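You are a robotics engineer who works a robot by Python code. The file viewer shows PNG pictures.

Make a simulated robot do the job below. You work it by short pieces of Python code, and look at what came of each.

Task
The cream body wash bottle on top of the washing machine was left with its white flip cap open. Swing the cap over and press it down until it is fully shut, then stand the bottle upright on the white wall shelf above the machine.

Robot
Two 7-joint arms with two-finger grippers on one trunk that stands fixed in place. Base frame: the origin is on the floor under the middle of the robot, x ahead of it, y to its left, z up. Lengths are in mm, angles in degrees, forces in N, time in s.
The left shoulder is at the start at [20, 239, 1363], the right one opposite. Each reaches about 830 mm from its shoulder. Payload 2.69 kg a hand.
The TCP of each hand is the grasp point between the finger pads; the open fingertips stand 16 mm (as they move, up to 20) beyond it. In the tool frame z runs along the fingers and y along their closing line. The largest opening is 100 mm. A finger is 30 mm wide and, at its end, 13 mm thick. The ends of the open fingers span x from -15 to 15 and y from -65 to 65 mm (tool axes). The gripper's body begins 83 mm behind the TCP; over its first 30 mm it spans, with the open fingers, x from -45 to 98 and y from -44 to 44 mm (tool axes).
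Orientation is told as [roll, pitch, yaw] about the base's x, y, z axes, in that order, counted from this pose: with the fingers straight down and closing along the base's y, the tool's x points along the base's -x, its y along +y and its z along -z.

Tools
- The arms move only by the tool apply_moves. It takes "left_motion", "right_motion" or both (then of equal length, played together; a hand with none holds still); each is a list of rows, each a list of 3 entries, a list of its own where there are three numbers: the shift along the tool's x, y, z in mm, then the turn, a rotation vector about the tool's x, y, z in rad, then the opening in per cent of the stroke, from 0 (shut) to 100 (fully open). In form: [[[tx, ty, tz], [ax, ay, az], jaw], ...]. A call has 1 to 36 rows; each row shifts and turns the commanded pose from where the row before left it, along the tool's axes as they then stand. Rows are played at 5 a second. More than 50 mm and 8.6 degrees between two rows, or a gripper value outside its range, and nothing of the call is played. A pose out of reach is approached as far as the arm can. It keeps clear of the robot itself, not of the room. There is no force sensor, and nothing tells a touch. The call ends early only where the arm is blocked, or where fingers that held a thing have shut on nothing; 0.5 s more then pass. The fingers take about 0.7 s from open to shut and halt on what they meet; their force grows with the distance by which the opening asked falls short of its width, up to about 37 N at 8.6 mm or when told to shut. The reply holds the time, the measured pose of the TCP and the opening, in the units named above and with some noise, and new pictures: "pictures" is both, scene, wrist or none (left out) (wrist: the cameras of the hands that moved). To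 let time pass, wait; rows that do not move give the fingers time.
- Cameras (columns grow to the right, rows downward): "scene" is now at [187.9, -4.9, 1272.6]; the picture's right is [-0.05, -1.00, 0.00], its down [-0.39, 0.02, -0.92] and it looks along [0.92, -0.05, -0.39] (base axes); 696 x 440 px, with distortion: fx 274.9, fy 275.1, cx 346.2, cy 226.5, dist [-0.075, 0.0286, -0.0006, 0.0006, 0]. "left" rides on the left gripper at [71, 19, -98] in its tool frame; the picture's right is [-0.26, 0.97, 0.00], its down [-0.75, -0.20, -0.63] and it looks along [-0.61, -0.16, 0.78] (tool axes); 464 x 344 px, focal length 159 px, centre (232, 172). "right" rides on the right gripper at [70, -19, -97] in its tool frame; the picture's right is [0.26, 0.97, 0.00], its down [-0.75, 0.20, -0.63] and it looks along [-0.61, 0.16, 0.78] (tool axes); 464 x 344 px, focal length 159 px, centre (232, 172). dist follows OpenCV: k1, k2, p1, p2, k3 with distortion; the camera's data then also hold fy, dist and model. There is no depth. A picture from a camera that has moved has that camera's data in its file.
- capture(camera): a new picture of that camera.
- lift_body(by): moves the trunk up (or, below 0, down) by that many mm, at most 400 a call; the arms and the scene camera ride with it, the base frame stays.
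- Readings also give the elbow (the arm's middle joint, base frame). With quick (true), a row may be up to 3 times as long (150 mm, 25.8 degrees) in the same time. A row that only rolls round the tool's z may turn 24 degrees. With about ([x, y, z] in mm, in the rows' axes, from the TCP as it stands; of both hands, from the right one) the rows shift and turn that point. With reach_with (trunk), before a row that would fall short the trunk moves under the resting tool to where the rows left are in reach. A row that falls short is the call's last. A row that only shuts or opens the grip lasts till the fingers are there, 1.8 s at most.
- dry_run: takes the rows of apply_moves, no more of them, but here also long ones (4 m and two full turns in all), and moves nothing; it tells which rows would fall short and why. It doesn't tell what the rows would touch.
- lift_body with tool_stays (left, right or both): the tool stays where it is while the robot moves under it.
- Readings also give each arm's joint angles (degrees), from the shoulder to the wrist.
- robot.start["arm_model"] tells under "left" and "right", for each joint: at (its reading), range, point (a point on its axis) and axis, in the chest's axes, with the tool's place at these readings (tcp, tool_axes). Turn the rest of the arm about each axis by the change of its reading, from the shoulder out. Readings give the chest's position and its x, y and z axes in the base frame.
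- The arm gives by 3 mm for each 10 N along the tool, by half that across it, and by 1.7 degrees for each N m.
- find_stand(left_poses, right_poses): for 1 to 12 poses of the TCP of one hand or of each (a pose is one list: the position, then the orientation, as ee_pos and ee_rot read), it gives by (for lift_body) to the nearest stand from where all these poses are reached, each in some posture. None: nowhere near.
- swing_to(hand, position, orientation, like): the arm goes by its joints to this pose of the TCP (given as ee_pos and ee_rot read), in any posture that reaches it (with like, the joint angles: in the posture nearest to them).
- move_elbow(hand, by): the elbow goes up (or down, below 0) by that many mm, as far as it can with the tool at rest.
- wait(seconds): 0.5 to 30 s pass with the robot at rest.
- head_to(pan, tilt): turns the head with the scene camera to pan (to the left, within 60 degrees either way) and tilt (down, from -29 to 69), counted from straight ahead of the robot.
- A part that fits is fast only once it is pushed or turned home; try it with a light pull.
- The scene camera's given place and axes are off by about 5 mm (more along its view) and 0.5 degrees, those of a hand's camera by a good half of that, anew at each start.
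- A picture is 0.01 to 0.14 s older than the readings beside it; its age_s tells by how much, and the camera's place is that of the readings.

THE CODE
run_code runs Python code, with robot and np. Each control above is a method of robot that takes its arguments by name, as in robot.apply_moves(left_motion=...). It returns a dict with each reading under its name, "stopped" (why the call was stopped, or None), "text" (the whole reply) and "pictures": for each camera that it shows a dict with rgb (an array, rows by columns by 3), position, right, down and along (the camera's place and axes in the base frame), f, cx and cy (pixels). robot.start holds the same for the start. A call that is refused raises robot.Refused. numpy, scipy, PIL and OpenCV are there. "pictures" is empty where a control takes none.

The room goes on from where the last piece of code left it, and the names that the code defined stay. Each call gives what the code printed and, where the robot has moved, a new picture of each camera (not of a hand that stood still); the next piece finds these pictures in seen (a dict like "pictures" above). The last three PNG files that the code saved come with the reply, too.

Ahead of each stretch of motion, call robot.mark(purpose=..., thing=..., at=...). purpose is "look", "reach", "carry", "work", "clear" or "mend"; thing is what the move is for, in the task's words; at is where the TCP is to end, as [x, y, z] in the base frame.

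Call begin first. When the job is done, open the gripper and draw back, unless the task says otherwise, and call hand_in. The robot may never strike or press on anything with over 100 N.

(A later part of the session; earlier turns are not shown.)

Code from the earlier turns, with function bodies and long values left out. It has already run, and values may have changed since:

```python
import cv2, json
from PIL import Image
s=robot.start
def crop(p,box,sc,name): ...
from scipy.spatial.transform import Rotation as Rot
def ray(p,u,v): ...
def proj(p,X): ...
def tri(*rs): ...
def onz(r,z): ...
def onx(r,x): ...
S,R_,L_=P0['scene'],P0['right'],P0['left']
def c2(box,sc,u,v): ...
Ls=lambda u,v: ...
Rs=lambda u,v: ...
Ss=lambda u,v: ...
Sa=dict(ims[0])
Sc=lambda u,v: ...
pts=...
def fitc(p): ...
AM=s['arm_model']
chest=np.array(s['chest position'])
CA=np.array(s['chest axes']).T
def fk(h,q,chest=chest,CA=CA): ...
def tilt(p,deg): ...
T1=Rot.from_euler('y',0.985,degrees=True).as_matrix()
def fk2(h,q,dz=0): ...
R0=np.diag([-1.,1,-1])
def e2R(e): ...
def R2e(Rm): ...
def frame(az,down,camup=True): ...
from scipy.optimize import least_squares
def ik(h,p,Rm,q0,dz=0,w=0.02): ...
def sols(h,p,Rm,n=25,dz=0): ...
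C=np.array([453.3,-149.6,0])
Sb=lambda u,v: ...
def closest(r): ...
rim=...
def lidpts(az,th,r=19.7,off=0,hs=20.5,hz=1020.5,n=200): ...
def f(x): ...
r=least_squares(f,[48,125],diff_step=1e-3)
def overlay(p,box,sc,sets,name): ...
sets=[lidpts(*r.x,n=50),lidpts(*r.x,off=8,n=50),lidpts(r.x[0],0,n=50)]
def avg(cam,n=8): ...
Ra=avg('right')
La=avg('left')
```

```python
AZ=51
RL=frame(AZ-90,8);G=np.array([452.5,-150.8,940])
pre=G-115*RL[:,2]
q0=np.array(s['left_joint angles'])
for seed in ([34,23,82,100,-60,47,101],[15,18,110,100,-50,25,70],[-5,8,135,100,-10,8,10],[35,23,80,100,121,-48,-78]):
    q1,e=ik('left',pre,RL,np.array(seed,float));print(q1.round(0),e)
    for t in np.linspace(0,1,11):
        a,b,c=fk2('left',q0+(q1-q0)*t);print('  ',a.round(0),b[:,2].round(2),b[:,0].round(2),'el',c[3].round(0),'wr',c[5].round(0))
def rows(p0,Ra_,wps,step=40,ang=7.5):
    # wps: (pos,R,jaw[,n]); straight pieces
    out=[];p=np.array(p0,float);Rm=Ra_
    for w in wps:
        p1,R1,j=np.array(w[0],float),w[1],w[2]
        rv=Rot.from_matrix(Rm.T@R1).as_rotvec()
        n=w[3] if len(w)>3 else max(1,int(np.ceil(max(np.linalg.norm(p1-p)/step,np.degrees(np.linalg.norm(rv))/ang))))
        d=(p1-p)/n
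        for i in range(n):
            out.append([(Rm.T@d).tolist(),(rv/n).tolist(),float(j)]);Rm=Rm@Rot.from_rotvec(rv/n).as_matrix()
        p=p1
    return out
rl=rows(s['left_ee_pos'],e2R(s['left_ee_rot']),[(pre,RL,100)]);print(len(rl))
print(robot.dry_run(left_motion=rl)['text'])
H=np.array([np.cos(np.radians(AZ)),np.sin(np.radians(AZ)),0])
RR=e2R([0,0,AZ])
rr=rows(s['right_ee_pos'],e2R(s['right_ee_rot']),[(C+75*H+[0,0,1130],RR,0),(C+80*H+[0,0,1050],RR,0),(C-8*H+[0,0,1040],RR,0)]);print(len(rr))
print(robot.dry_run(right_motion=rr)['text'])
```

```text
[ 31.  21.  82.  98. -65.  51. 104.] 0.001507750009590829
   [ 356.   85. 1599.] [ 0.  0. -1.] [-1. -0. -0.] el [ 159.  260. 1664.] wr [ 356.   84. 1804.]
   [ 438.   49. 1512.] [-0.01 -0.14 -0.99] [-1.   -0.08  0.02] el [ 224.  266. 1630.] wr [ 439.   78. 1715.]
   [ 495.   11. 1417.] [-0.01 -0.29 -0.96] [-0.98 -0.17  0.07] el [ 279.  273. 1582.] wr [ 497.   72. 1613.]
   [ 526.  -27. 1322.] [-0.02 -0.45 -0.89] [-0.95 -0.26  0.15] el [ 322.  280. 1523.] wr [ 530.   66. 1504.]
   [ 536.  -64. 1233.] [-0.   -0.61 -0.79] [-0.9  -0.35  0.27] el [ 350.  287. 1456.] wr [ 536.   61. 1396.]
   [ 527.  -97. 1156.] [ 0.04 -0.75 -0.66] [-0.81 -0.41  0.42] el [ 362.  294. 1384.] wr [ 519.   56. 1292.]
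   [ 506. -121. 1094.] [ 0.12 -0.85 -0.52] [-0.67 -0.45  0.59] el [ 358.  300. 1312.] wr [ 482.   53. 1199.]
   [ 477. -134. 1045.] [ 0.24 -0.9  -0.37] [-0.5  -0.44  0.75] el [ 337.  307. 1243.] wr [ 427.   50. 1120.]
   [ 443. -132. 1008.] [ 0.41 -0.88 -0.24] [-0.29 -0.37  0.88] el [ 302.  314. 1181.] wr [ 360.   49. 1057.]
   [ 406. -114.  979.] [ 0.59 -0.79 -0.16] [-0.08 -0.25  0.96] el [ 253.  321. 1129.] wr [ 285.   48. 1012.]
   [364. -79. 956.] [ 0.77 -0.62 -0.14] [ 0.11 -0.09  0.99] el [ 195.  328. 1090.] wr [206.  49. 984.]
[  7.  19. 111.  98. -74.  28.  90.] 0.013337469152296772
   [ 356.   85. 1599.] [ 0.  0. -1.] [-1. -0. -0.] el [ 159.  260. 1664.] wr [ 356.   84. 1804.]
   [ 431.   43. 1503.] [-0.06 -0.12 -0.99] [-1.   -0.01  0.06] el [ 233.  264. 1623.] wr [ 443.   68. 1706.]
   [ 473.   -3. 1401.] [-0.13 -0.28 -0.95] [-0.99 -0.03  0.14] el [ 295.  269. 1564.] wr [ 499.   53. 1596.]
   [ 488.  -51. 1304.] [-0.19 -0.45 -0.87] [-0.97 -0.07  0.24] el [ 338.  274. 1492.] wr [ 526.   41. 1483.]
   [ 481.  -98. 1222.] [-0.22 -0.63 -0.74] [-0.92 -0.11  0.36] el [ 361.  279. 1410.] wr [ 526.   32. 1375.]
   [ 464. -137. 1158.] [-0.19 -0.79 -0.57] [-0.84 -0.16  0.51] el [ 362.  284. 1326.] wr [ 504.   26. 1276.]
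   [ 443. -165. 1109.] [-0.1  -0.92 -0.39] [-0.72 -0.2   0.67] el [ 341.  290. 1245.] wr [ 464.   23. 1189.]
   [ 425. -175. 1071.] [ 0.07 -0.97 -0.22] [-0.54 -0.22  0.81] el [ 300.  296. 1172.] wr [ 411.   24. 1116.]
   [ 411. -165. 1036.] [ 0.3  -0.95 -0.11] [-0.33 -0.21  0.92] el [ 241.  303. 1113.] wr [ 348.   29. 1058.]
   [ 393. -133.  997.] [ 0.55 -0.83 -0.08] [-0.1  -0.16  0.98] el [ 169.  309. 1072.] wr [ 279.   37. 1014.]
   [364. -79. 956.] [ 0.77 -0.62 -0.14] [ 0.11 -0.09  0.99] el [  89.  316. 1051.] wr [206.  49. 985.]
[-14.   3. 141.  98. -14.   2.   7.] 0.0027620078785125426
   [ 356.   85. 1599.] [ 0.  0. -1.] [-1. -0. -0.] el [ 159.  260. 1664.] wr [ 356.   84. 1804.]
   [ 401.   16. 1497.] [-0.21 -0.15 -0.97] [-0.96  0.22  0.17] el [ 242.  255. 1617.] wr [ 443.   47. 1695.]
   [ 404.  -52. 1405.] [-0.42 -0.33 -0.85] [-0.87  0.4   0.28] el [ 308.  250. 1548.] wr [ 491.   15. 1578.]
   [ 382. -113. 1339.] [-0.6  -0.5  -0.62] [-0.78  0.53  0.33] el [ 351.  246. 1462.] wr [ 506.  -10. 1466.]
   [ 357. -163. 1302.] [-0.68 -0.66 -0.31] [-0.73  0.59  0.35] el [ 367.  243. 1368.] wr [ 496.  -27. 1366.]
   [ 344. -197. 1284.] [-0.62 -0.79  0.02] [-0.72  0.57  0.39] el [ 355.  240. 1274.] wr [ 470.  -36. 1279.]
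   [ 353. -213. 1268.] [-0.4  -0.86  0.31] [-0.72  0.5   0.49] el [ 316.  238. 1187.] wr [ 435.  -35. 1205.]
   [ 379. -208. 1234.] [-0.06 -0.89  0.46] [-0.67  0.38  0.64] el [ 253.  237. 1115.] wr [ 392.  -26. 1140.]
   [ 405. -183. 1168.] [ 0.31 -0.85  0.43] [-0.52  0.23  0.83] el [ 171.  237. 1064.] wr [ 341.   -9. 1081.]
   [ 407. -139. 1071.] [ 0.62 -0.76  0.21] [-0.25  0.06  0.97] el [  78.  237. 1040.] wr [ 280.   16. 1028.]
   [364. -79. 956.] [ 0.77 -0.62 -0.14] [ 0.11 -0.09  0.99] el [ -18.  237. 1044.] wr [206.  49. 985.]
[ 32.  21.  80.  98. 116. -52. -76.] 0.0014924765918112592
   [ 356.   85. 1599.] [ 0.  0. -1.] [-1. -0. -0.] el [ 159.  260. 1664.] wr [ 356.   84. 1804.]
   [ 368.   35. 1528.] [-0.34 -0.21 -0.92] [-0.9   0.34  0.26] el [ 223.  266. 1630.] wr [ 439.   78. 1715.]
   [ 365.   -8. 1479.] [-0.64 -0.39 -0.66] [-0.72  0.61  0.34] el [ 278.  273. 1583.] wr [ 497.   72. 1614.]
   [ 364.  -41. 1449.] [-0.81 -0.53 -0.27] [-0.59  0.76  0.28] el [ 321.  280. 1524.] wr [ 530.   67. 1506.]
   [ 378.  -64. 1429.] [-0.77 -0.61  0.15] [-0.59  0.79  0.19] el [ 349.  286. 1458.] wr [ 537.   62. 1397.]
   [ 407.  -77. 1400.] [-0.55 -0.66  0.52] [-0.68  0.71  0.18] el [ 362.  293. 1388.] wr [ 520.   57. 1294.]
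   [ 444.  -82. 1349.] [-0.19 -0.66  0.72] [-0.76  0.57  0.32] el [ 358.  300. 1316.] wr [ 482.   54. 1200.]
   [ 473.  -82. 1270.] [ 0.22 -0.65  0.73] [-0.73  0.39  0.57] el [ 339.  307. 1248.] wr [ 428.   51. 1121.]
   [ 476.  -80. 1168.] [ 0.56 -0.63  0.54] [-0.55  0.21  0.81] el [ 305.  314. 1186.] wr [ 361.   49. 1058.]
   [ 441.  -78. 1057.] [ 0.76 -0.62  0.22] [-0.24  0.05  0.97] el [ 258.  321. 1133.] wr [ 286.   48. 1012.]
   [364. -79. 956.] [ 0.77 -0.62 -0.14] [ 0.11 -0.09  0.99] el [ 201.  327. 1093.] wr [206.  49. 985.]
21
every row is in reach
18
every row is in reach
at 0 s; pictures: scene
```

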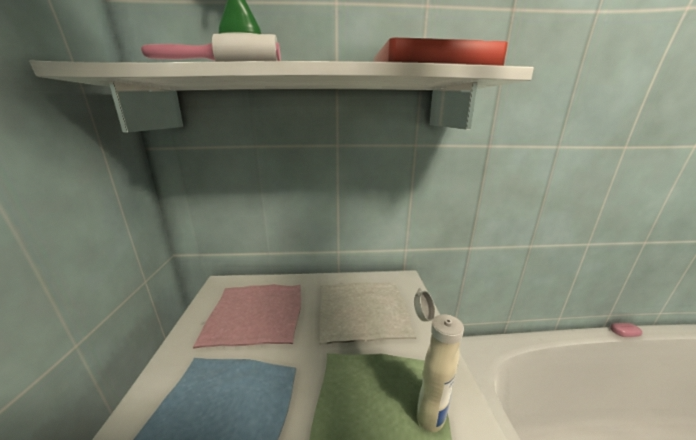

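```python
from scipy.spatial.transform import Slerp
from scipy.special import comb
def bez(ctrl,n):
    ctrl=np.array(ctrl,float);k=len(ctrl)-1;t=np.linspace(0,1,400)[:,None]
    Pp=sum(comb(k,i)*t**i*(1-t)**(k-i)*ctrl[i] for i in range(k+1))
    sl=np.r_[0,np.cumsum(np.linalg.norm(np.diff(Pp,axis=0),axis=1))]
    w=np.ones(n);w[[0,-1]]=0.4;w[[1,-2]]=0.75;u=np.cumsum(w)/w.sum()
    return np.c_[[np.interp(u*sl[-1],sl,Pp[:,i]) for i in range(3)]].T,np.clip(u,0,1)
def curve(ctrl,Ra_,Rb_,n,jaw,fin=1.0):
    Pp,u=bez(ctrl,n);sp=Slerp([0,1],Rot.from_matrix([Ra_,Rb_]))
    return [(p,sp(min(1,t/fin)).as_matrix(),jaw,1) for p,t in zip(Pp,u)]
def chk(r): print(len(r),'rows; max',max(np.linalg.norm(x[0]) for x in r).round(1),np.degrees(max(np.linalg.norm(x[1]) for x in r)).round(1))
obst=np.vstack(sets+[C+[0,0,z]+35*np.array([np.cos(a),np.sin(a),0]) for z in range(850,980,20) for a in np.linspace(0,6.28,12)])
hand=np.array([[x,y,z] for x in (-15,15) for y in (-65,-50,50,65) for z in (16,-20,-60)]+[[x,y,-83] for x in (-45,98) for y in (-44,44)])
def sim(h,q,wps,hp=hand):
    q=np.array(q,float)
    for w in wps:
        q,e=ik(h,w[0],w[1],q);c=fk2(h,q)[2]
        cl=np.linalg.norm((w[0]+hp@w[1].T)[:,None]-obst[None],axis=2).min()
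        print(w[0].round(0),q.round(0),'el',c[3].round(0),'wr',c[5].round(0),round(e,1),'clear',round(cl))
    return q
wl=curve([s['left_ee_pos'],[520,40,1380],[420,-20,1100],pre],e2R(s['left_ee_rot']),RL,22,100)
rl=rows(s['left_ee_pos'],e2R(s['left_ee_rot']),wl);chk(rl)
sim('left',q0,wl)
print(robot.dry_run(left_motion=rl)['text'])
```

```text
22 rows; max 34.2 7.4
[ 363.   81. 1588.] [ 162.    9.   54.   63.  -20. -110.   46.] el [ 163.  264. 1662.] wr [ 366.   87. 1793.] 0.0 clear 542
[ 377.   77. 1567.] [ 161.   10.   52.   67.  -18. -105.   50.] el [ 171.  274. 1657.] wr [ 383.   96. 1771.] 0.0 clear 521
[ 394.   71. 1538.] [159.  13.  51.  72. -16. -97.  55.] el [ 181.  287. 1651.] wr [ 403.  108. 1739.] 0.0 clear 494
[ 408.   65. 1507.] [157.  15.  49.  77. -14. -89.  59.] el [ 189.  300. 1645.] wr [ 419.  119. 1705.] 0.0 clear 466
[ 420.   58. 1476.] [156.  17.  47.  83. -12. -80.  62.] el [ 197.  313. 1637.] wr [ 431.  130. 1668.] 0.0 clear 437
[ 430.   52. 1444.] [154.  19.  45.  88. -11. -71.  66.] el [ 204.  326. 1629.] wr [ 438.  140. 1629.] 0.0 clear 408
[ 437.   45. 1411.] [152.  21.  44.  94.  -9. -61.  68.] el [ 212.  337. 1620.] wr [ 442.  148. 1588.] 0.0 clear 375
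[ 442.   37. 1378.] [149.  23.  42. 100.  -8. -51.  70.] el [ 221.  348. 1610.] wr [ 441.  156. 1546.] 0.0 clear 339
[ 445.   30. 1345.] [146.  25.  41. 105.  -6. -41.  71.] el [ 232.  358. 1597.] wr [ 437.  161. 1502.] 0.0 clear 303
[ 446.   23. 1311.] [142.  27.  41. 110.  -4. -30.  72.] el [ 246.  368. 1580.] wr [ 429.  165. 1458.] 0.0 clear 268
[ 445.   15. 1278.] [137.  29.  41. 115.  -3. -19.  72.] el [ 262.  378. 1556.] wr [ 418.  167. 1413.] 0.0 clear 234
[ 442.    7. 1245.] [130.  31.  44. 119.  -2.  -8.  71.] el [ 280.  389. 1524.] wr [ 404.  167. 1368.] 0.0 clear 202
[ 4.380e+02 -1.000e+00  1.212e+03] [120.  34.  47. 122.  -3.   2.  70.] el [ 297.  401. 1482.] wr [ 388.  164. 1323.] 0.0 clear 171
[ 432.   -9. 1179.] [109.  36.  52. 124.  -7.  12.  71.] el [ 310.  410. 1429.] wr [ 369.  159. 1278.] 0.0 clear 143
[ 425.  -18. 1147.] [ 97.  37.  57. 124. -13.  21.  73.] el [ 316.  414. 1372.] wr [ 349.  152. 1234.] 0.0 clear 120
[ 417.  -27. 1115.] [ 84.  37.  62. 124. -20.  29.  76.] el [ 313.  412. 1316.] wr [ 327.  141. 1190.] 0.0 clear 103
[ 409.  -36. 1083.] [ 73.  36.  66. 122. -29.  35.  80.] el [ 304.  405. 1263.] wr [ 304.  129. 1147.] 0.0 clear 91
[ 399.  -45. 1052.] [ 62.  33.  69. 118. -38.  41.  86.] el [ 289.  392. 1215.] wr [ 281.  114. 1106.] 0.0 clear 76
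[ 388.  -55. 1021.] [ 53.  30.  71. 113. -46.  46.  92.] el [ 270.  374. 1174.] wr [ 257.   96. 1065.] 0.0 clear 70
[377. -66. 991.] [ 45.  25.  72. 107. -54.  51.  99.] el [ 250.  352. 1139.] wr [ 233.   75. 1027.] 0.0 clear 74
[369. -74. 968.] [ 40.  22.  73. 101. -59.  55. 105.] el [ 233.  333. 1117.] wr [215.  58. 999.] 0.0 clear 73
[364. -79. 956.] [ 38.  20.  73.  98. -61.  57. 108.] el [ 224.  321. 1106.] wr [206.  49. 984.] 0.0 clear 74
every row is in reach
at 0 s; pictures: scene
```

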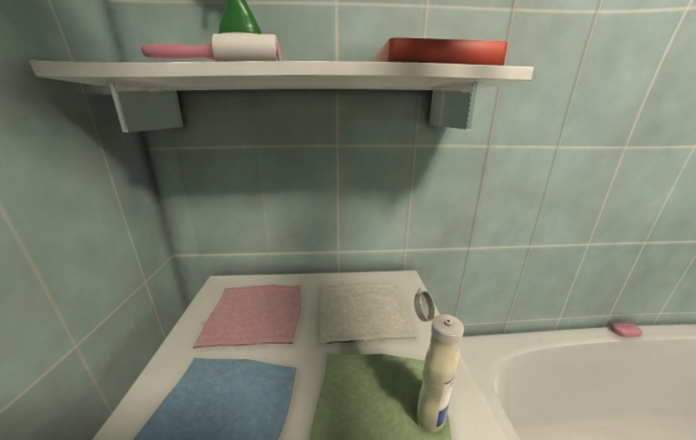

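```python
wl=curve([s['left_ee_pos'],[560,-110,1400],[385,-115,1150],pre],e2R(s['left_ee_rot']),RL,22,100)
rl=rows(s['left_ee_pos'],e2R(s['left_ee_rot']),wl);chk(rl)
sim('left',q0,wl)
print(robot.dry_run(left_motion=rl)['text'])
print('wall pts',tri(ray(S,77,345),Ls(625,75)), onz(ray(S,173,255),890), [onz(r,890) for r in (ray(S,77,345),ray(S,5,412),Ls(640,75),Ls(1030,62))])
```

```text
22 rows; max 35.7 7.4
[ 364.   75. 1590.] [ 162.    7.   54.   62.  -19. -111.   46.] el [ 165.  258. 1661.] wr [ 366.   81. 1795.] 0.0 clear 543
[ 379.   60. 1574.] [ 160.    7.   53.   62.  -17. -106.   51.] el [ 177.  256. 1657.] wr [ 385.   79. 1778.] 0.0 clear 524
[ 397.   41. 1551.] [ 157.    7.   52.   64.  -14. -100.   56.] el [ 190.  257. 1650.] wr [ 406.   77. 1752.] 0.0 clear 499
[ 414.   22. 1525.] [155.   8.  51.  67. -12. -92.  61.] el [ 202.  259. 1644.] wr [ 424.   76. 1723.] 0.0 clear 473
[ 427.    3. 1498.] [153.   8.  50.  71.  -9. -83.  65.] el [ 212.  263. 1637.] wr [ 438.   75. 1690.] 0.0 clear 443
[ 439.  -14. 1469.] [151.   9.  49.  76.  -7. -74.  69.] el [ 221.  268. 1631.] wr [ 447.   74. 1654.] 0.0 clear 405
[ 447.  -30. 1438.] [149.  10.  48.  82.  -5. -64.  72.] el [ 229.  273. 1625.] wr [ 451.   73. 1615.] 0.0 clear 365
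[ 452.  -45. 1406.] [147.  11.  47.  88.  -3. -53.  75.] el [ 238.  279. 1618.] wr [ 451.   73. 1574.] 0.0 clear 326
[ 454.  -58. 1373.] [145.  12.  47.  94.  -1. -42.  76.] el [ 248.  284. 1608.] wr [ 445.   73. 1530.] 0.0 clear 287
[ 453.  -69. 1339.] [142.  13.  47. 100.   1. -30.  77.] el [ 262.  290. 1596.] wr [ 436.   74. 1486.] 0.0 clear 250
[ 449.  -78. 1305.] [137.  14.  47. 106.   3. -17.  78.] el [ 278.  298. 1577.] wr [ 422.   74. 1440.] 0.0 clear 215
[ 443.  -85. 1270.] [131.  16.  49. 111.   4.  -5.  78.] el [ 299.  307. 1549.] wr [ 405.   75. 1393.] 0.0 clear 183
[ 436.  -90. 1236.] [122.  18.  52. 116.   2.   7.  78.] el [ 321.  317. 1510.] wr [ 386.   75. 1347.] 0.0 clear 155
[ 427.  -94. 1202.] [112.  20.  55. 119.  -2.  19.  78.] el [ 340.  326. 1460.] wr [ 364.   75. 1300.] 0.0 clear 130
[ 417.  -96. 1167.] [102.  21.  57. 121.  -7.  30.  80.] el [ 351.  332. 1404.] wr [ 341.   74. 1254.] 0.0 clear 110
[ 407.  -96. 1133.] [ 91.  22.  59. 121. -15.  39.  82.] el [ 353.  335. 1346.] wr [ 317.   72. 1208.] 0.0 clear 82
[ 397.  -96. 1099.] [ 80.  22.  60. 120. -24.  46.  86.] el [ 344.  335. 1290.] wr [ 293.   69. 1163.] 0.0 clear 55
[ 387.  -94. 1065.] [ 70.  21.  61. 117. -33.  52.  90.] el [ 329.  332. 1240.] wr [ 269.   65. 1118.] 0.0 clear 42
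[ 378.  -90. 1030.] [ 62.  20.  62. 113. -41.  56.  96.] el [ 308.  327. 1197.] wr [ 247.   61. 1075.] 0.0 clear 46
[370. -86. 996.] [ 54.  19.  62. 106. -49.  61. 103.] el [ 285.  319. 1161.] wr [ 226.   56. 1032.] 0.0 clear 63
[366. -82. 970.] [ 49.  17.  62. 101. -54.  64. 110.] el [ 268.  311. 1139.] wr [ 213.   51. 1001.] 0.0 clear 70
[364. -79. 956.] [ 46.  16.  62.  98. -56.  65. 113.] el [ 258.  306. 1129.] wr [206.  49. 984.] 0.0 clear 74
every row is in reach
wall pts (array([ 349.5,  258.6, 1086.1]), [38.8, 38.8]) [897.7 465.8 890. ] [array([562.1, 464. , 890. ]), array([450.5, 456.8, 890. ]), array([338.5, 361.2, 890. ]), array([425.2, 724.9, 890. ])]
at 0 s; pictures: scene
```

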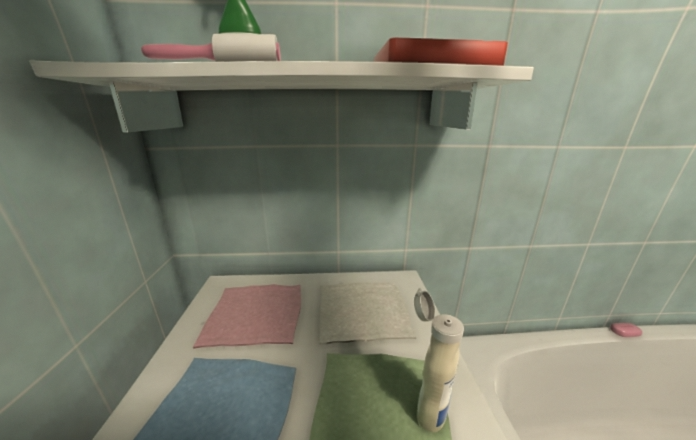

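```python
wl=curve([s['left_ee_pos'],[560,-110,1400],[375,-108,1150],pre],e2R(s['left_ee_rot']),RL,22,100)
rl=rows(s['left_ee_pos'],e2R(s['left_ee_rot']),wl)
d=robot.dry_run(left_motion=rl)['text'];print(d)
if 'every row' in d:
    robot.mark(purpose='reach',thing='cream body wash bottle',at=G.tolist())
    o=robot.apply_moves(left_motion=rl,pictures='both');print(o['text'])
    print(pre,R2e(RL))
```

```text
every row is in reach
clock: 5.0
left_ee_pos: [366.7, -76.0, 955.2]
left_ee_rot: [-1.4, 82.2, 139.3]
left_grip_width: 100.1
left_joint angles: [39.1, 19.9, 71.8, 97.6, -61.0, 57.9, 108.8]
left_elbow: [210.3, 319.9, 1114.2]
right_ee_pos: [445.4, -288.9, 1548.2]
right_ee_rot: [0.0, 0.2, 0.2]
right_grip_width: 99.9
right_joint angles: [162.0, 18.3, 23.4, 61.3, -24.7, -106.0, 10.6]
right_elbow: [141.0, -328.9, 1648.7]
left joints allow a turn about the tool's z of: [270.0, -250.0]
trunk travel left (down, up): [-590.0, 100.0]
chest position: [23.7, 0.4, 1361.9]
chest axes: [[0.9999, -0.0002, -0.0173], [0.0002, 1.0, 0.0], [0.0173, 0.0, 0.9999]]
head pan, tilt: [-2.9, 22.1]
[363.99797451 -79.13247285 956.00490661] [-1.27222187e-14  8.20000000e+01  1.41000000e+02]
at 5 s; pictures: scene, left
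```

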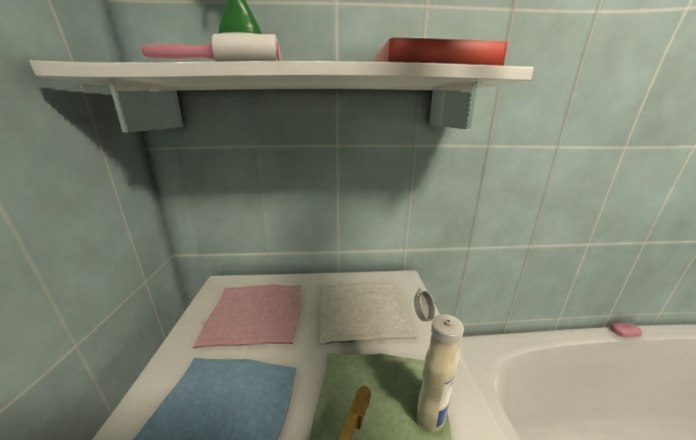

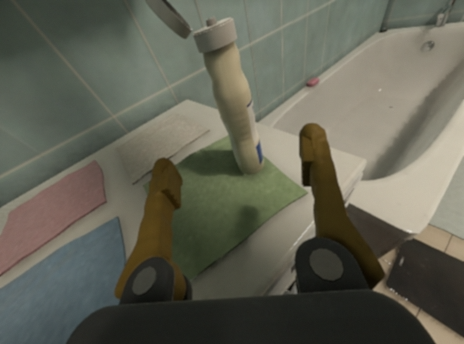

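```python
L1=avg('left');S1=avg('scene')
print({a:b for a,b in L1.items() if a!='rgb'})
overlay(L1,(135,0,255,70),9,sets,'a.png')
crop(L1,(180,10,290,190),6,'b.png')
pL=np.array(o['left_ee_pos']);RLm=e2R(o['left_ee_rot'])
overlay(S1,(320,370,400,440),10,[pL+np.array([[0,y,z] for y in (-50,-57,-63) for z in (16,0,-20)])@RLm.T],'c.png')
```

```text
{'position': array([ 287.6,  -37. , 1039.6]), 'right': array([-0.6361, -0.7267, -0.2594]), 'down': array([-0.437 ,  0.6163, -0.6551]), 'along': array([ 0.636 , -0.3034, -0.7097]), 'f': 159.1, 'cx': 232.0, 'cy': 172.0, 'age_s': 0.039}
at 5 s; pictures: a.png, b.png, c.png
```

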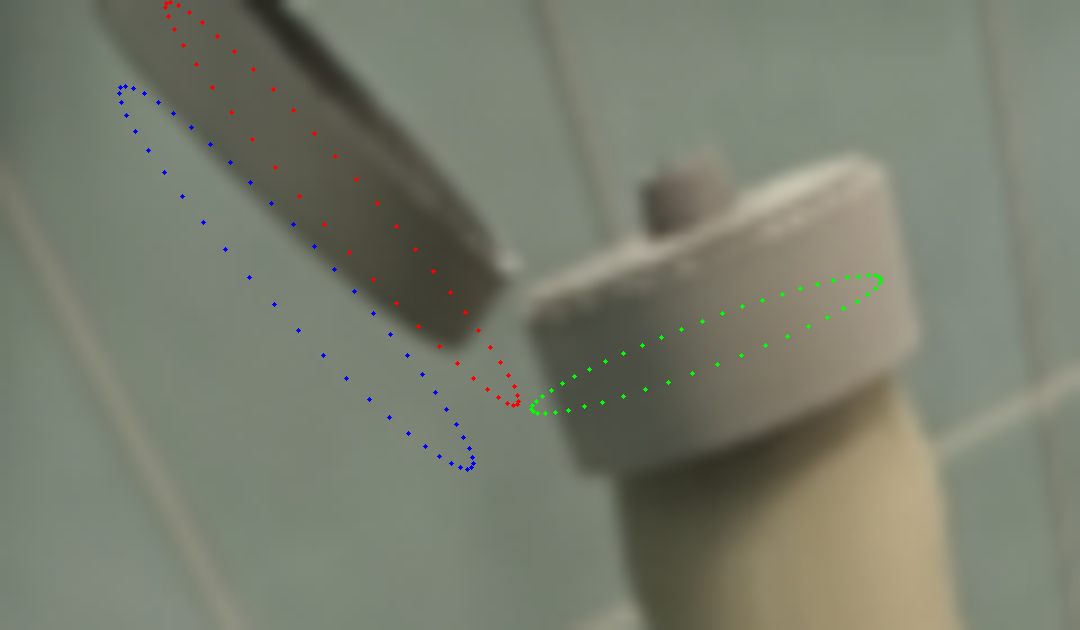

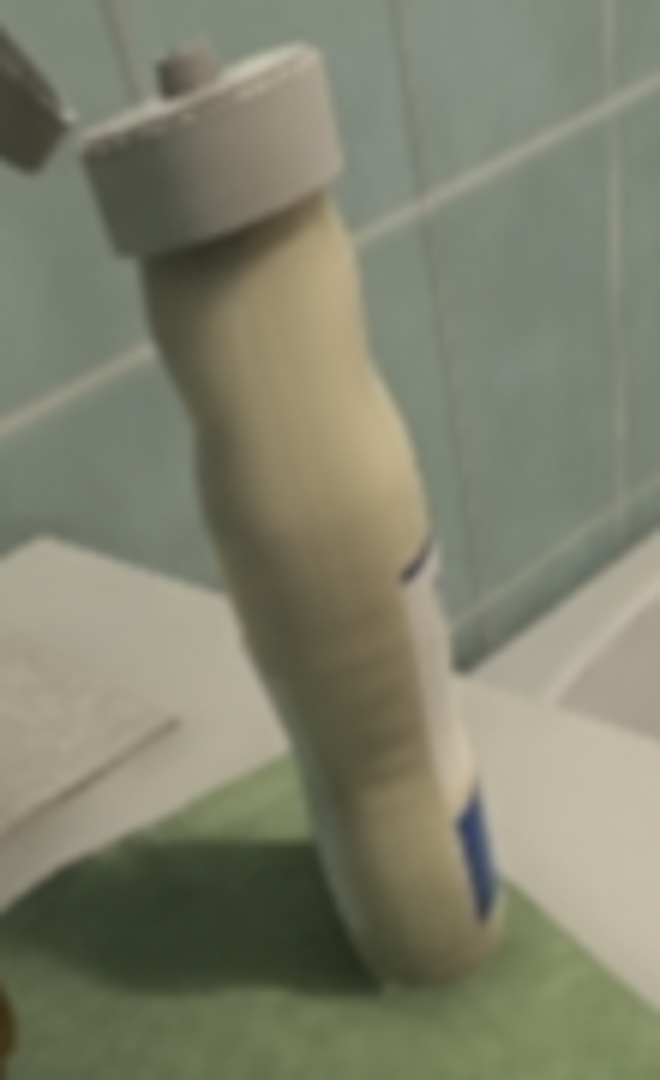

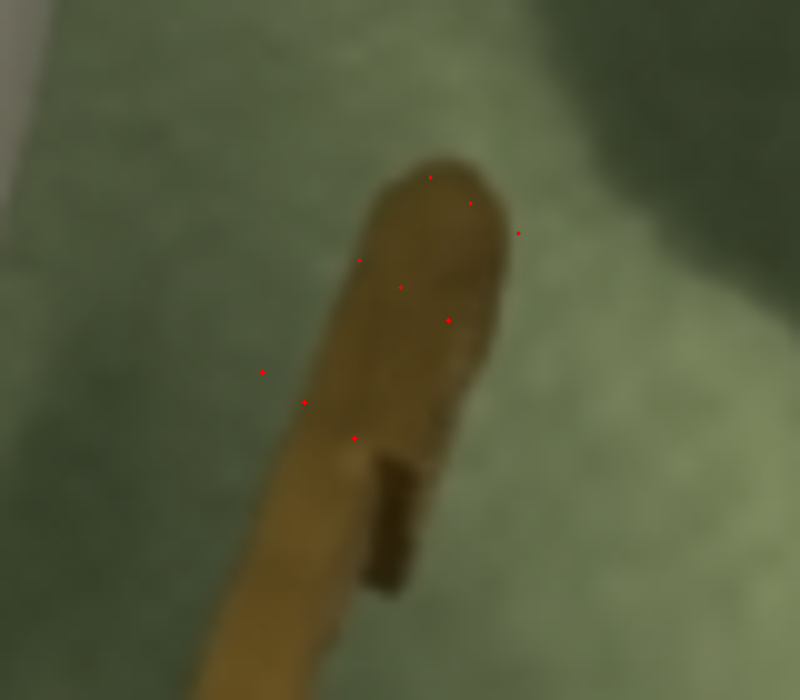

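```python
crop(L1,(0,60,380,300),4,'a.png')
crop(S1,(120,230,696,440),3,'b.png')
crop(Ra,(80,20,390,180),5,'c.png')
```

```text
at 5 s; pictures: a.png, b.png, c.png
```

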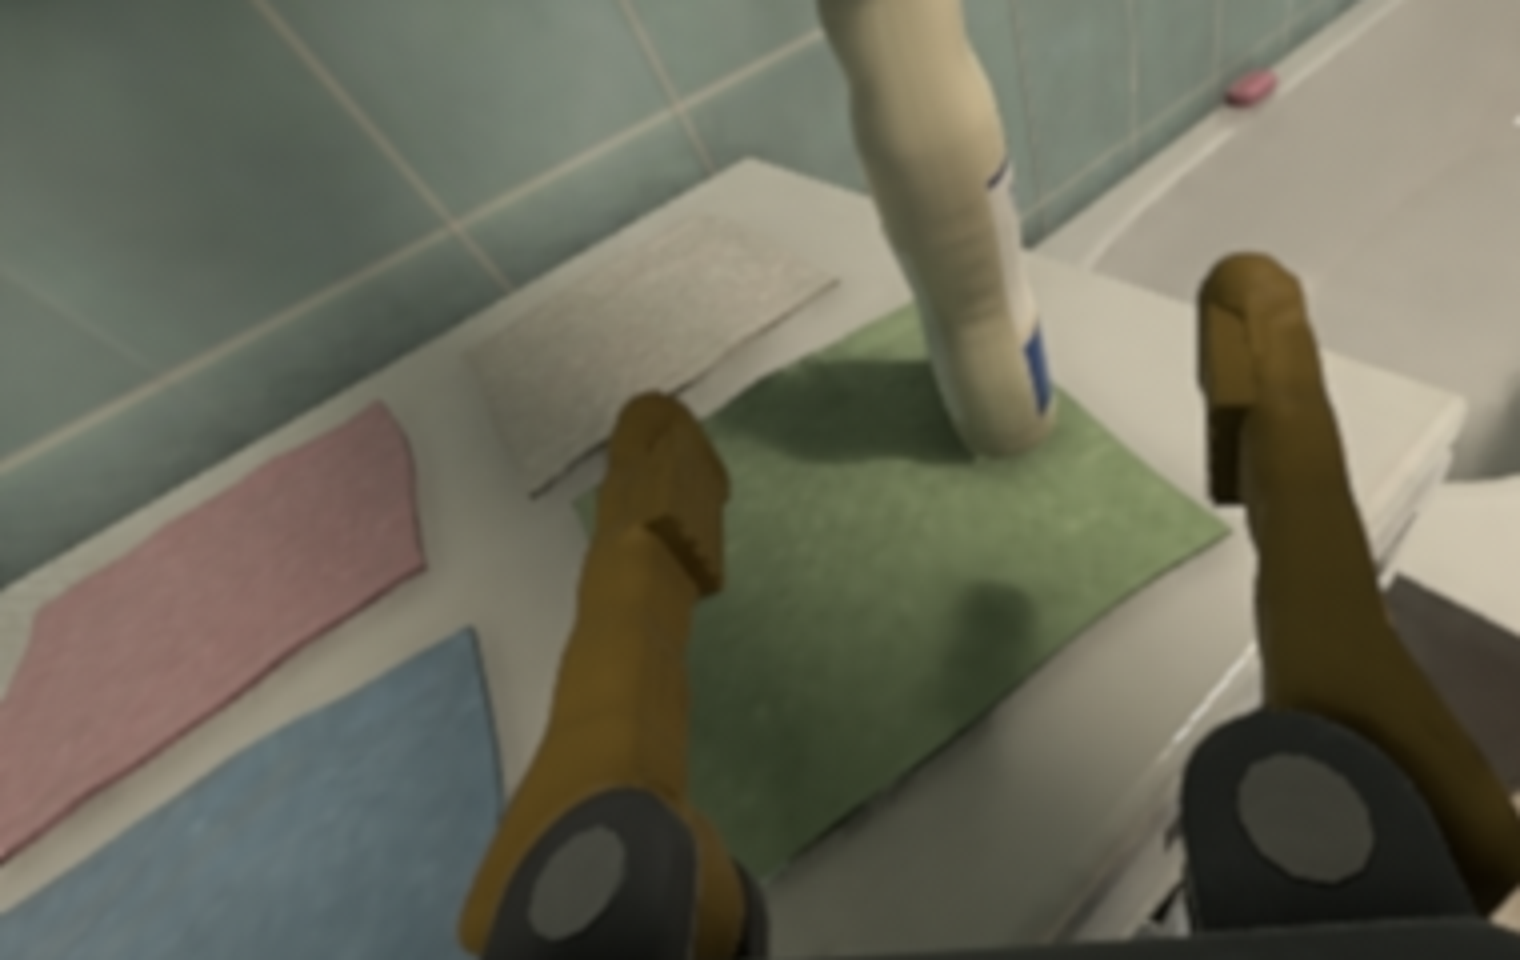

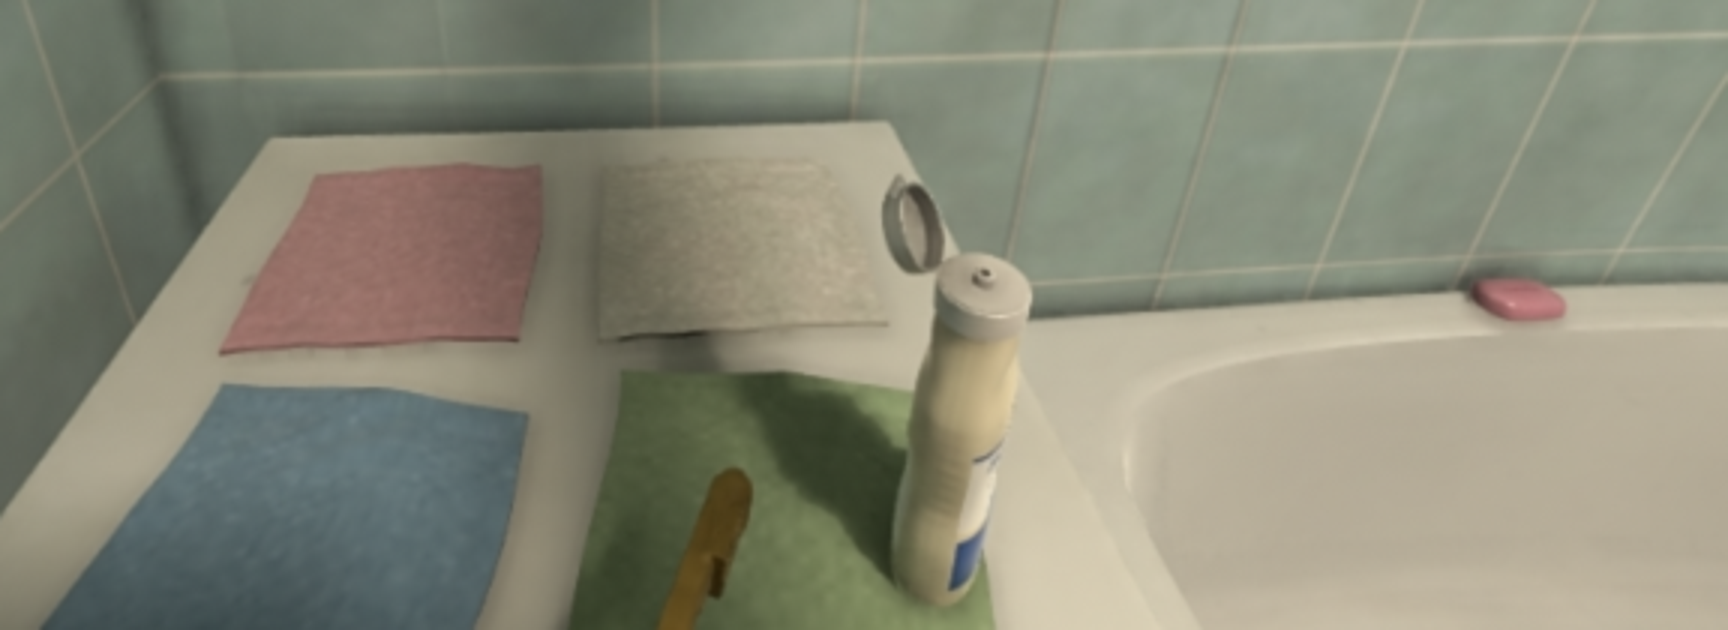

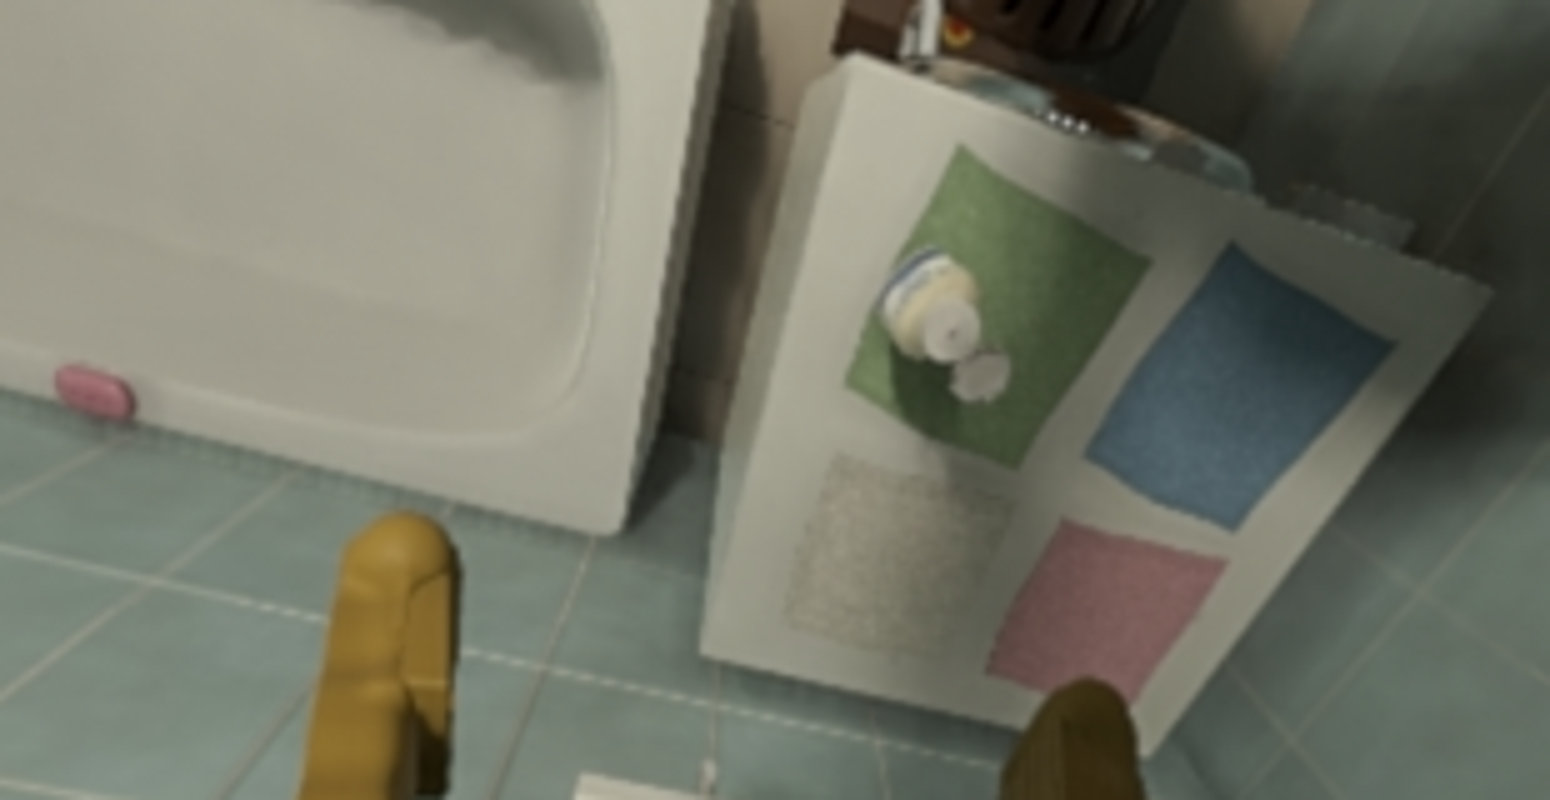

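```python
sB=lambda u,v:('S',c2((120,230),3,u,v)); sC=lambda u,v:('S',c2((400,280),12,u,v)); sD=lambda u,v:('S',c2((390,320),8,u,v)); sE=lambda u,v:('S',c2((0,0),2.5,u,v))
l1=lambda u,v:('L1',c2((0,60),4,u,v)); l1a=lambda u,v:('L1',c2((135,0),9,u,v)); l1b=lambda u,v:('L1',c2((180,10),6,u,v))
r0=lambda u,v:('R0',c2((80,20),5,u,v)); r0b=lambda u,v:('R0',c2((170,150),4,u,v)); r0c=lambda u,v:('R0',c2((245,60),18,u,v))
l0=lambda u,v:('L0',c2((140,20),4,u,v))
obs={
'noz':[sC(583,492),r0c(458,483),l0(181,369),l1a(680,165)],
'tab':[sC(236,100),r0c(590,724)],
'pinkFR':[sB(541,166),l1(381,401),r0(986,671),l0(446,515)],
'pinkNR':[sB(518,339),l1(426,566),r0(1064,519),l0(419,394)],
'pinkNL':[sB(220,352),r0(1227,561),l0(566,352)],
'pinkFL':[sB(316,175),l1(39,606),l0(575,483)],
'blueFR':[sB(528,413),l1(471,627),r0(1085,455),l0(397,349)],
'blueFL':[sB(222,384),r0(1236,531),l0(550,330)],
'greenFL':[sB(622,371),l1(573,502),r0(1017,470),l0(358,382)],
'greenNR':[l1(1231,531),r0(960,144),l0(175,231)],
'greenNL':[r0(1153,260),l0(343,211)],
'beigeNR':[sB(887,323),l1(839,281)],
'machFR':[sB(889,121),l1(750,157),r0(702,655),l0(261,589)],
'soap':[sB(1520,299),l1(1252,89),r0(95,392)],
'tile1':[sB(655,66),l1(455,227),l0(393,592)],
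'tile2':[sB(858,61),l1(678,108),r0(714,703)],
'labelT':[sD(436,512),l1b(403,580)],
'labelB':[sD(370,856),l1b(481,922)],
'labelM':[sD(392,735),l1b(456,823)],
'shelfR':[sE(1333,167),r0b(103,108)],
'shelfL':[sE(75,150),r0b(1008,290),l0(963,603)],
'redFL':[sE(975,96),r0b(415,255)],
}
views={'S':(S1,'scene'),'R0':(Ra,'right'),'L0':(La,'left'),'L1':(L1,'left')}
def adj(p,x):
    A=np.c_[p['right'],p['down'],p['along']];B=A@Rot.from_rotvec(np.radians(x[3:6])).as_matrix()
    q=dict(p);q['position']=np.array(p['position'])+A@x[:3];q['right'],q['down'],q['along']=B.T
    q['cx']=p['cx']+x[6];q['cy']=p['cy']+x[6]
    return q
def BA(extra=None):
    names=list(obs)
    X0=np.array([tri(*[ray(views[v][0],*uv) for v,uv in obs[n]])[0] for n in names])
    def un(x): return {c:np.r_[x[i*6:i*6+6],x[18]] for i,c in enumerate(('scene','left','right'))},dict(zip(names,x[19:].reshape(-1,3)))
    def f(x):
        cm,X=un(x);V={k:adj(p,cm[c]) for k,(p,c) in views.items()};r=[]
        for n in names:
            for v,uv in obs[n]: r+=list((proj(V[v],X[n])[0]-uv)/0.5)
        r+=list(x[:6]/[4,4,6,.4,.4,.4])+list(x[6:12]/[2.2,2.2,3,.25,.25,.25])+list(x[12:18]/[2.2,2.2,3,.25,.25,.25])+[(x[18]+.25)/.3]
        if extra: r+=extra(V,X)
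        return np.array(r)
    r=least_squares(f,np.r_[np.zeros(19),X0.ravel()],loss='soft_l1')
    cm,X=un(r.x);V={k:adj(p,cm[c]) for k,(p,c) in views.items()}
    sd=np.sqrt(np.diag(np.linalg.inv(r.jac.T@r.jac)))[19:].reshape(-1,3)
    for c in cm: print(c,cm[c].round(2))
    for n,e in zip(names,sd): print(n,X[n].round(1),e.round(1),[round(float(np.linalg.norm(proj(V[v],X[n])[0]-uv)),1) for v,uv in obs[n]])
    return cm,X,V
np.set_printoptions(suppress=True)
cm,X,V=BA()
```

```text
scene [-1.06  0.17  2.91  0.54  0.44  0.29 -0.39]
left [-0.77 -0.03  3.15 -0.02 -0.43 -0.15 -0.39]
right [ 0.25  1.37 -6.42 -0.    0.05  0.03 -0.39]
noz [ 450.2 -147.6 1032.2] [2.7 1.4 2.7] [0.1, 0.6, 0.3, 0.1]
tab [ 478.9 -115.4 1063.1] [3.2 1.4 3.1] [0.2, 0.5]
pinkFR [794.   80.6 858.5] [4.6 1.5 3.8] [0.1, 0.1, 0.2, 0.1]
pinkNR [603.7  79.1 853.2] [3.5 1.5 3.7] [0.3, 0.1, 0.3, 0.4]
pinkNL [600.9 274.6 850.9] [4.  2.6 4.8] [0.0, 0.0, 0.1]
pinkFL [788.9 272.3 859.7] [4.7 2.6 4. ] [0.3, 0.3, 0.1]
blueFR [539.8  65.4 857.3] [3.2 1.5 3.7] [0.4, 0.3, 0.4, 0.0]
blueFL [566.  255.9 860.2] [3.8 2.5 4.7] [0.1, 0.1, 0.2]
greenFL [568.4   9.6 858.2] [3.4 1.3 3.7] [0.1, 0.1, 0.2, 0.7]
greenNR [ 347.2 -150.8  853.5] [2.5 2.  4. ] [0.1, 0.3, 0.1]
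greenNL [377.6  41.3 854.4] [2.9 2.4 7.2] [0.1, 0.1]
beigeNR [ 601.  -168.5  854.2] [5.4 2.4 4.8] [0.1, 0.1]
machFR [ 861.5 -246.7  850.3] [5.1 2.2 3.9] [0.1, 0.2, 0.3, 0.3]
soap [  858.9 -1055.5   565.3] [ 6.6 10.   7.3] [0.1, 0.1, 0.1]
tile1 [884.9 -22.4 904.2] [6.2 1.4 3.8] [0.4, 0.2, 0.4]
tile2 [ 891.4 -219.7  901.4] [6.  2.3 3.7] [0.1, 0.3, 0.5]
labelT [ 416.4 -140.2  960.8] [3.1 1.9 3.2] [0.0, 0.0]
labelB [ 414.6 -141.2  875.2] [4.  2.7 5.6] [0.1, 0.2]
labelM [ 417.2 -141.7  904.2] [3.6 2.4 4.4] [0.1, 0.1]
shelfR [ 653.1 -327.2 1344.5] [3.4 2.1 2.8] [0.2, 0.4]
shelfL [ 658.7  425.3 1347.5] [3.5 2.7 3.3] [0.2, 1.1, 0.4]
redFL [ 692.4 -103.4 1385.3] [3.4 1.6 2.9] [0.1, 0.1]
at 5 s; pictures: none, as the robot has not moved
```

```python
Z=np.array([0,0,1.])
def circ(c,z,r,n=60):
    ph=np.linspace(0,2*np.pi,n);return np.c_[c[0]+r*np.cos(ph),c[1]+r*np.sin(ph),np.full(n,z)]
def lid(c,az,th,hs,hz,r,off,n=60):
    a,t=np.radians([az,th]);h=np.array([np.cos(a),np.sin(a),0]);w=np.array([-np.sin(a),np.cos(a),0])
    d=-np.cos(t)*h+np.sin(t)*Z;nn=np.sin(t)*h+np.cos(t)*Z
    ph=np.linspace(0,2*np.pi,n)[:,None]
    return np.r_[c[:2],hz]+hs*h+hs*d+off*nn+r*(np.cos(ph)*d+np.sin(ph)*w)
pts=np.array([onz(ray(V['S'],*sC(u,v)[1]),1027) for u,v in [(388,510),(420,445),(480,415),(540,408),(620,425),(700,470),(755,530),(768,580),(735,640),(660,667),(560,660),(470,615),(405,555)]]);print(fitc(pts))
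C=np.r_[fitc(pts)[0],0]
print('tab az',np.degrees(np.arctan2(*(X['tab']-C)[[1,0]])))
print([closest(ray(V['L1'],*l1b(*p)[1])) for p in [(82,155),(115,255),(143,270),(155,340),(190,420),(200,490),(220,570),(245,650),(285,740),(315,840),(350,940)]])
print([closest(ray(V['L1'],*l1b(*p)[1])) for p in [(320,52),(343,160),(330,200),(358,270),(370,350),(410,440),(432,530),(450,620),(460,700),(482,790),(502,880)]])
print([closest(ray(V['S'],*sD(*p)[1])) for p in [(335,60),(330,140),(320,200),(290,280),(275,350),(265,430),(262,490),(240,570),(222,660),(216,750)]])
print([closest(ray(V['S'],*sD(*p)[1])) for p in [(590,90),(565,180),(558,250),(552,310),(538,390),(520,460),(500,560),(485,650),(465,750)]])
sets=[lid(C,50,120,21,1029.5,19.3,0),lid(C,50,120,21,1029.5,19.3,8),circ(C,1027,19.3),circ(C,1010,19.3)]
overlay(V['L1'],(135,0,255,70),9,sets,'a.png');overlay(V['S'],(400,280,480,360),10,sets,'b.png');overlay(V['R0'],(245,60,295,110),14,sets,'c.png')
```

```text
(array([ 449.8, -147.5]), np.float64(19.3), array([ 0.1, -0.5, -0.1,  0.5,  0.3, -0.2, -0.2, -0.1, -0.1,  0.1,  0.4,
       -0.3,  0.1]))
tab az 47.78572433468741
[(1026, 18.9), (1013, 19.1), (1010, 15.6), (1000, 17.4), (987, 16.0), (975, 18.4), (960, 19.8), (943, 20.4), (919, 18.5), (888, 19.5), (851, 19.4)]
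[(1027, -19.1), (1014, -19.4), (1010, -16.3), (1000, -18.5), (988, -17.9), (972, -21.8), (955, -22.9), (936, -23.3), (916, -22.5), (890, -23.8), (859, -25.0)]
[(1016, 18.6), (999, 17.2), (986, 17.2), (966, 19.8), (949, 20.2), (929, 19.6), (914, 18.3), (891, 19.7), (865, 20.1), (838, 18.4)]
[(1024, -19.5), (1005, -18.9), (991, -20.3), (978, -21.5), (960, -22.3), (943, -22.2), (918, -22.9), (895, -24.0), (867, -24.8)]
at 5 s; pictures: a.png, b.png, c.png
```

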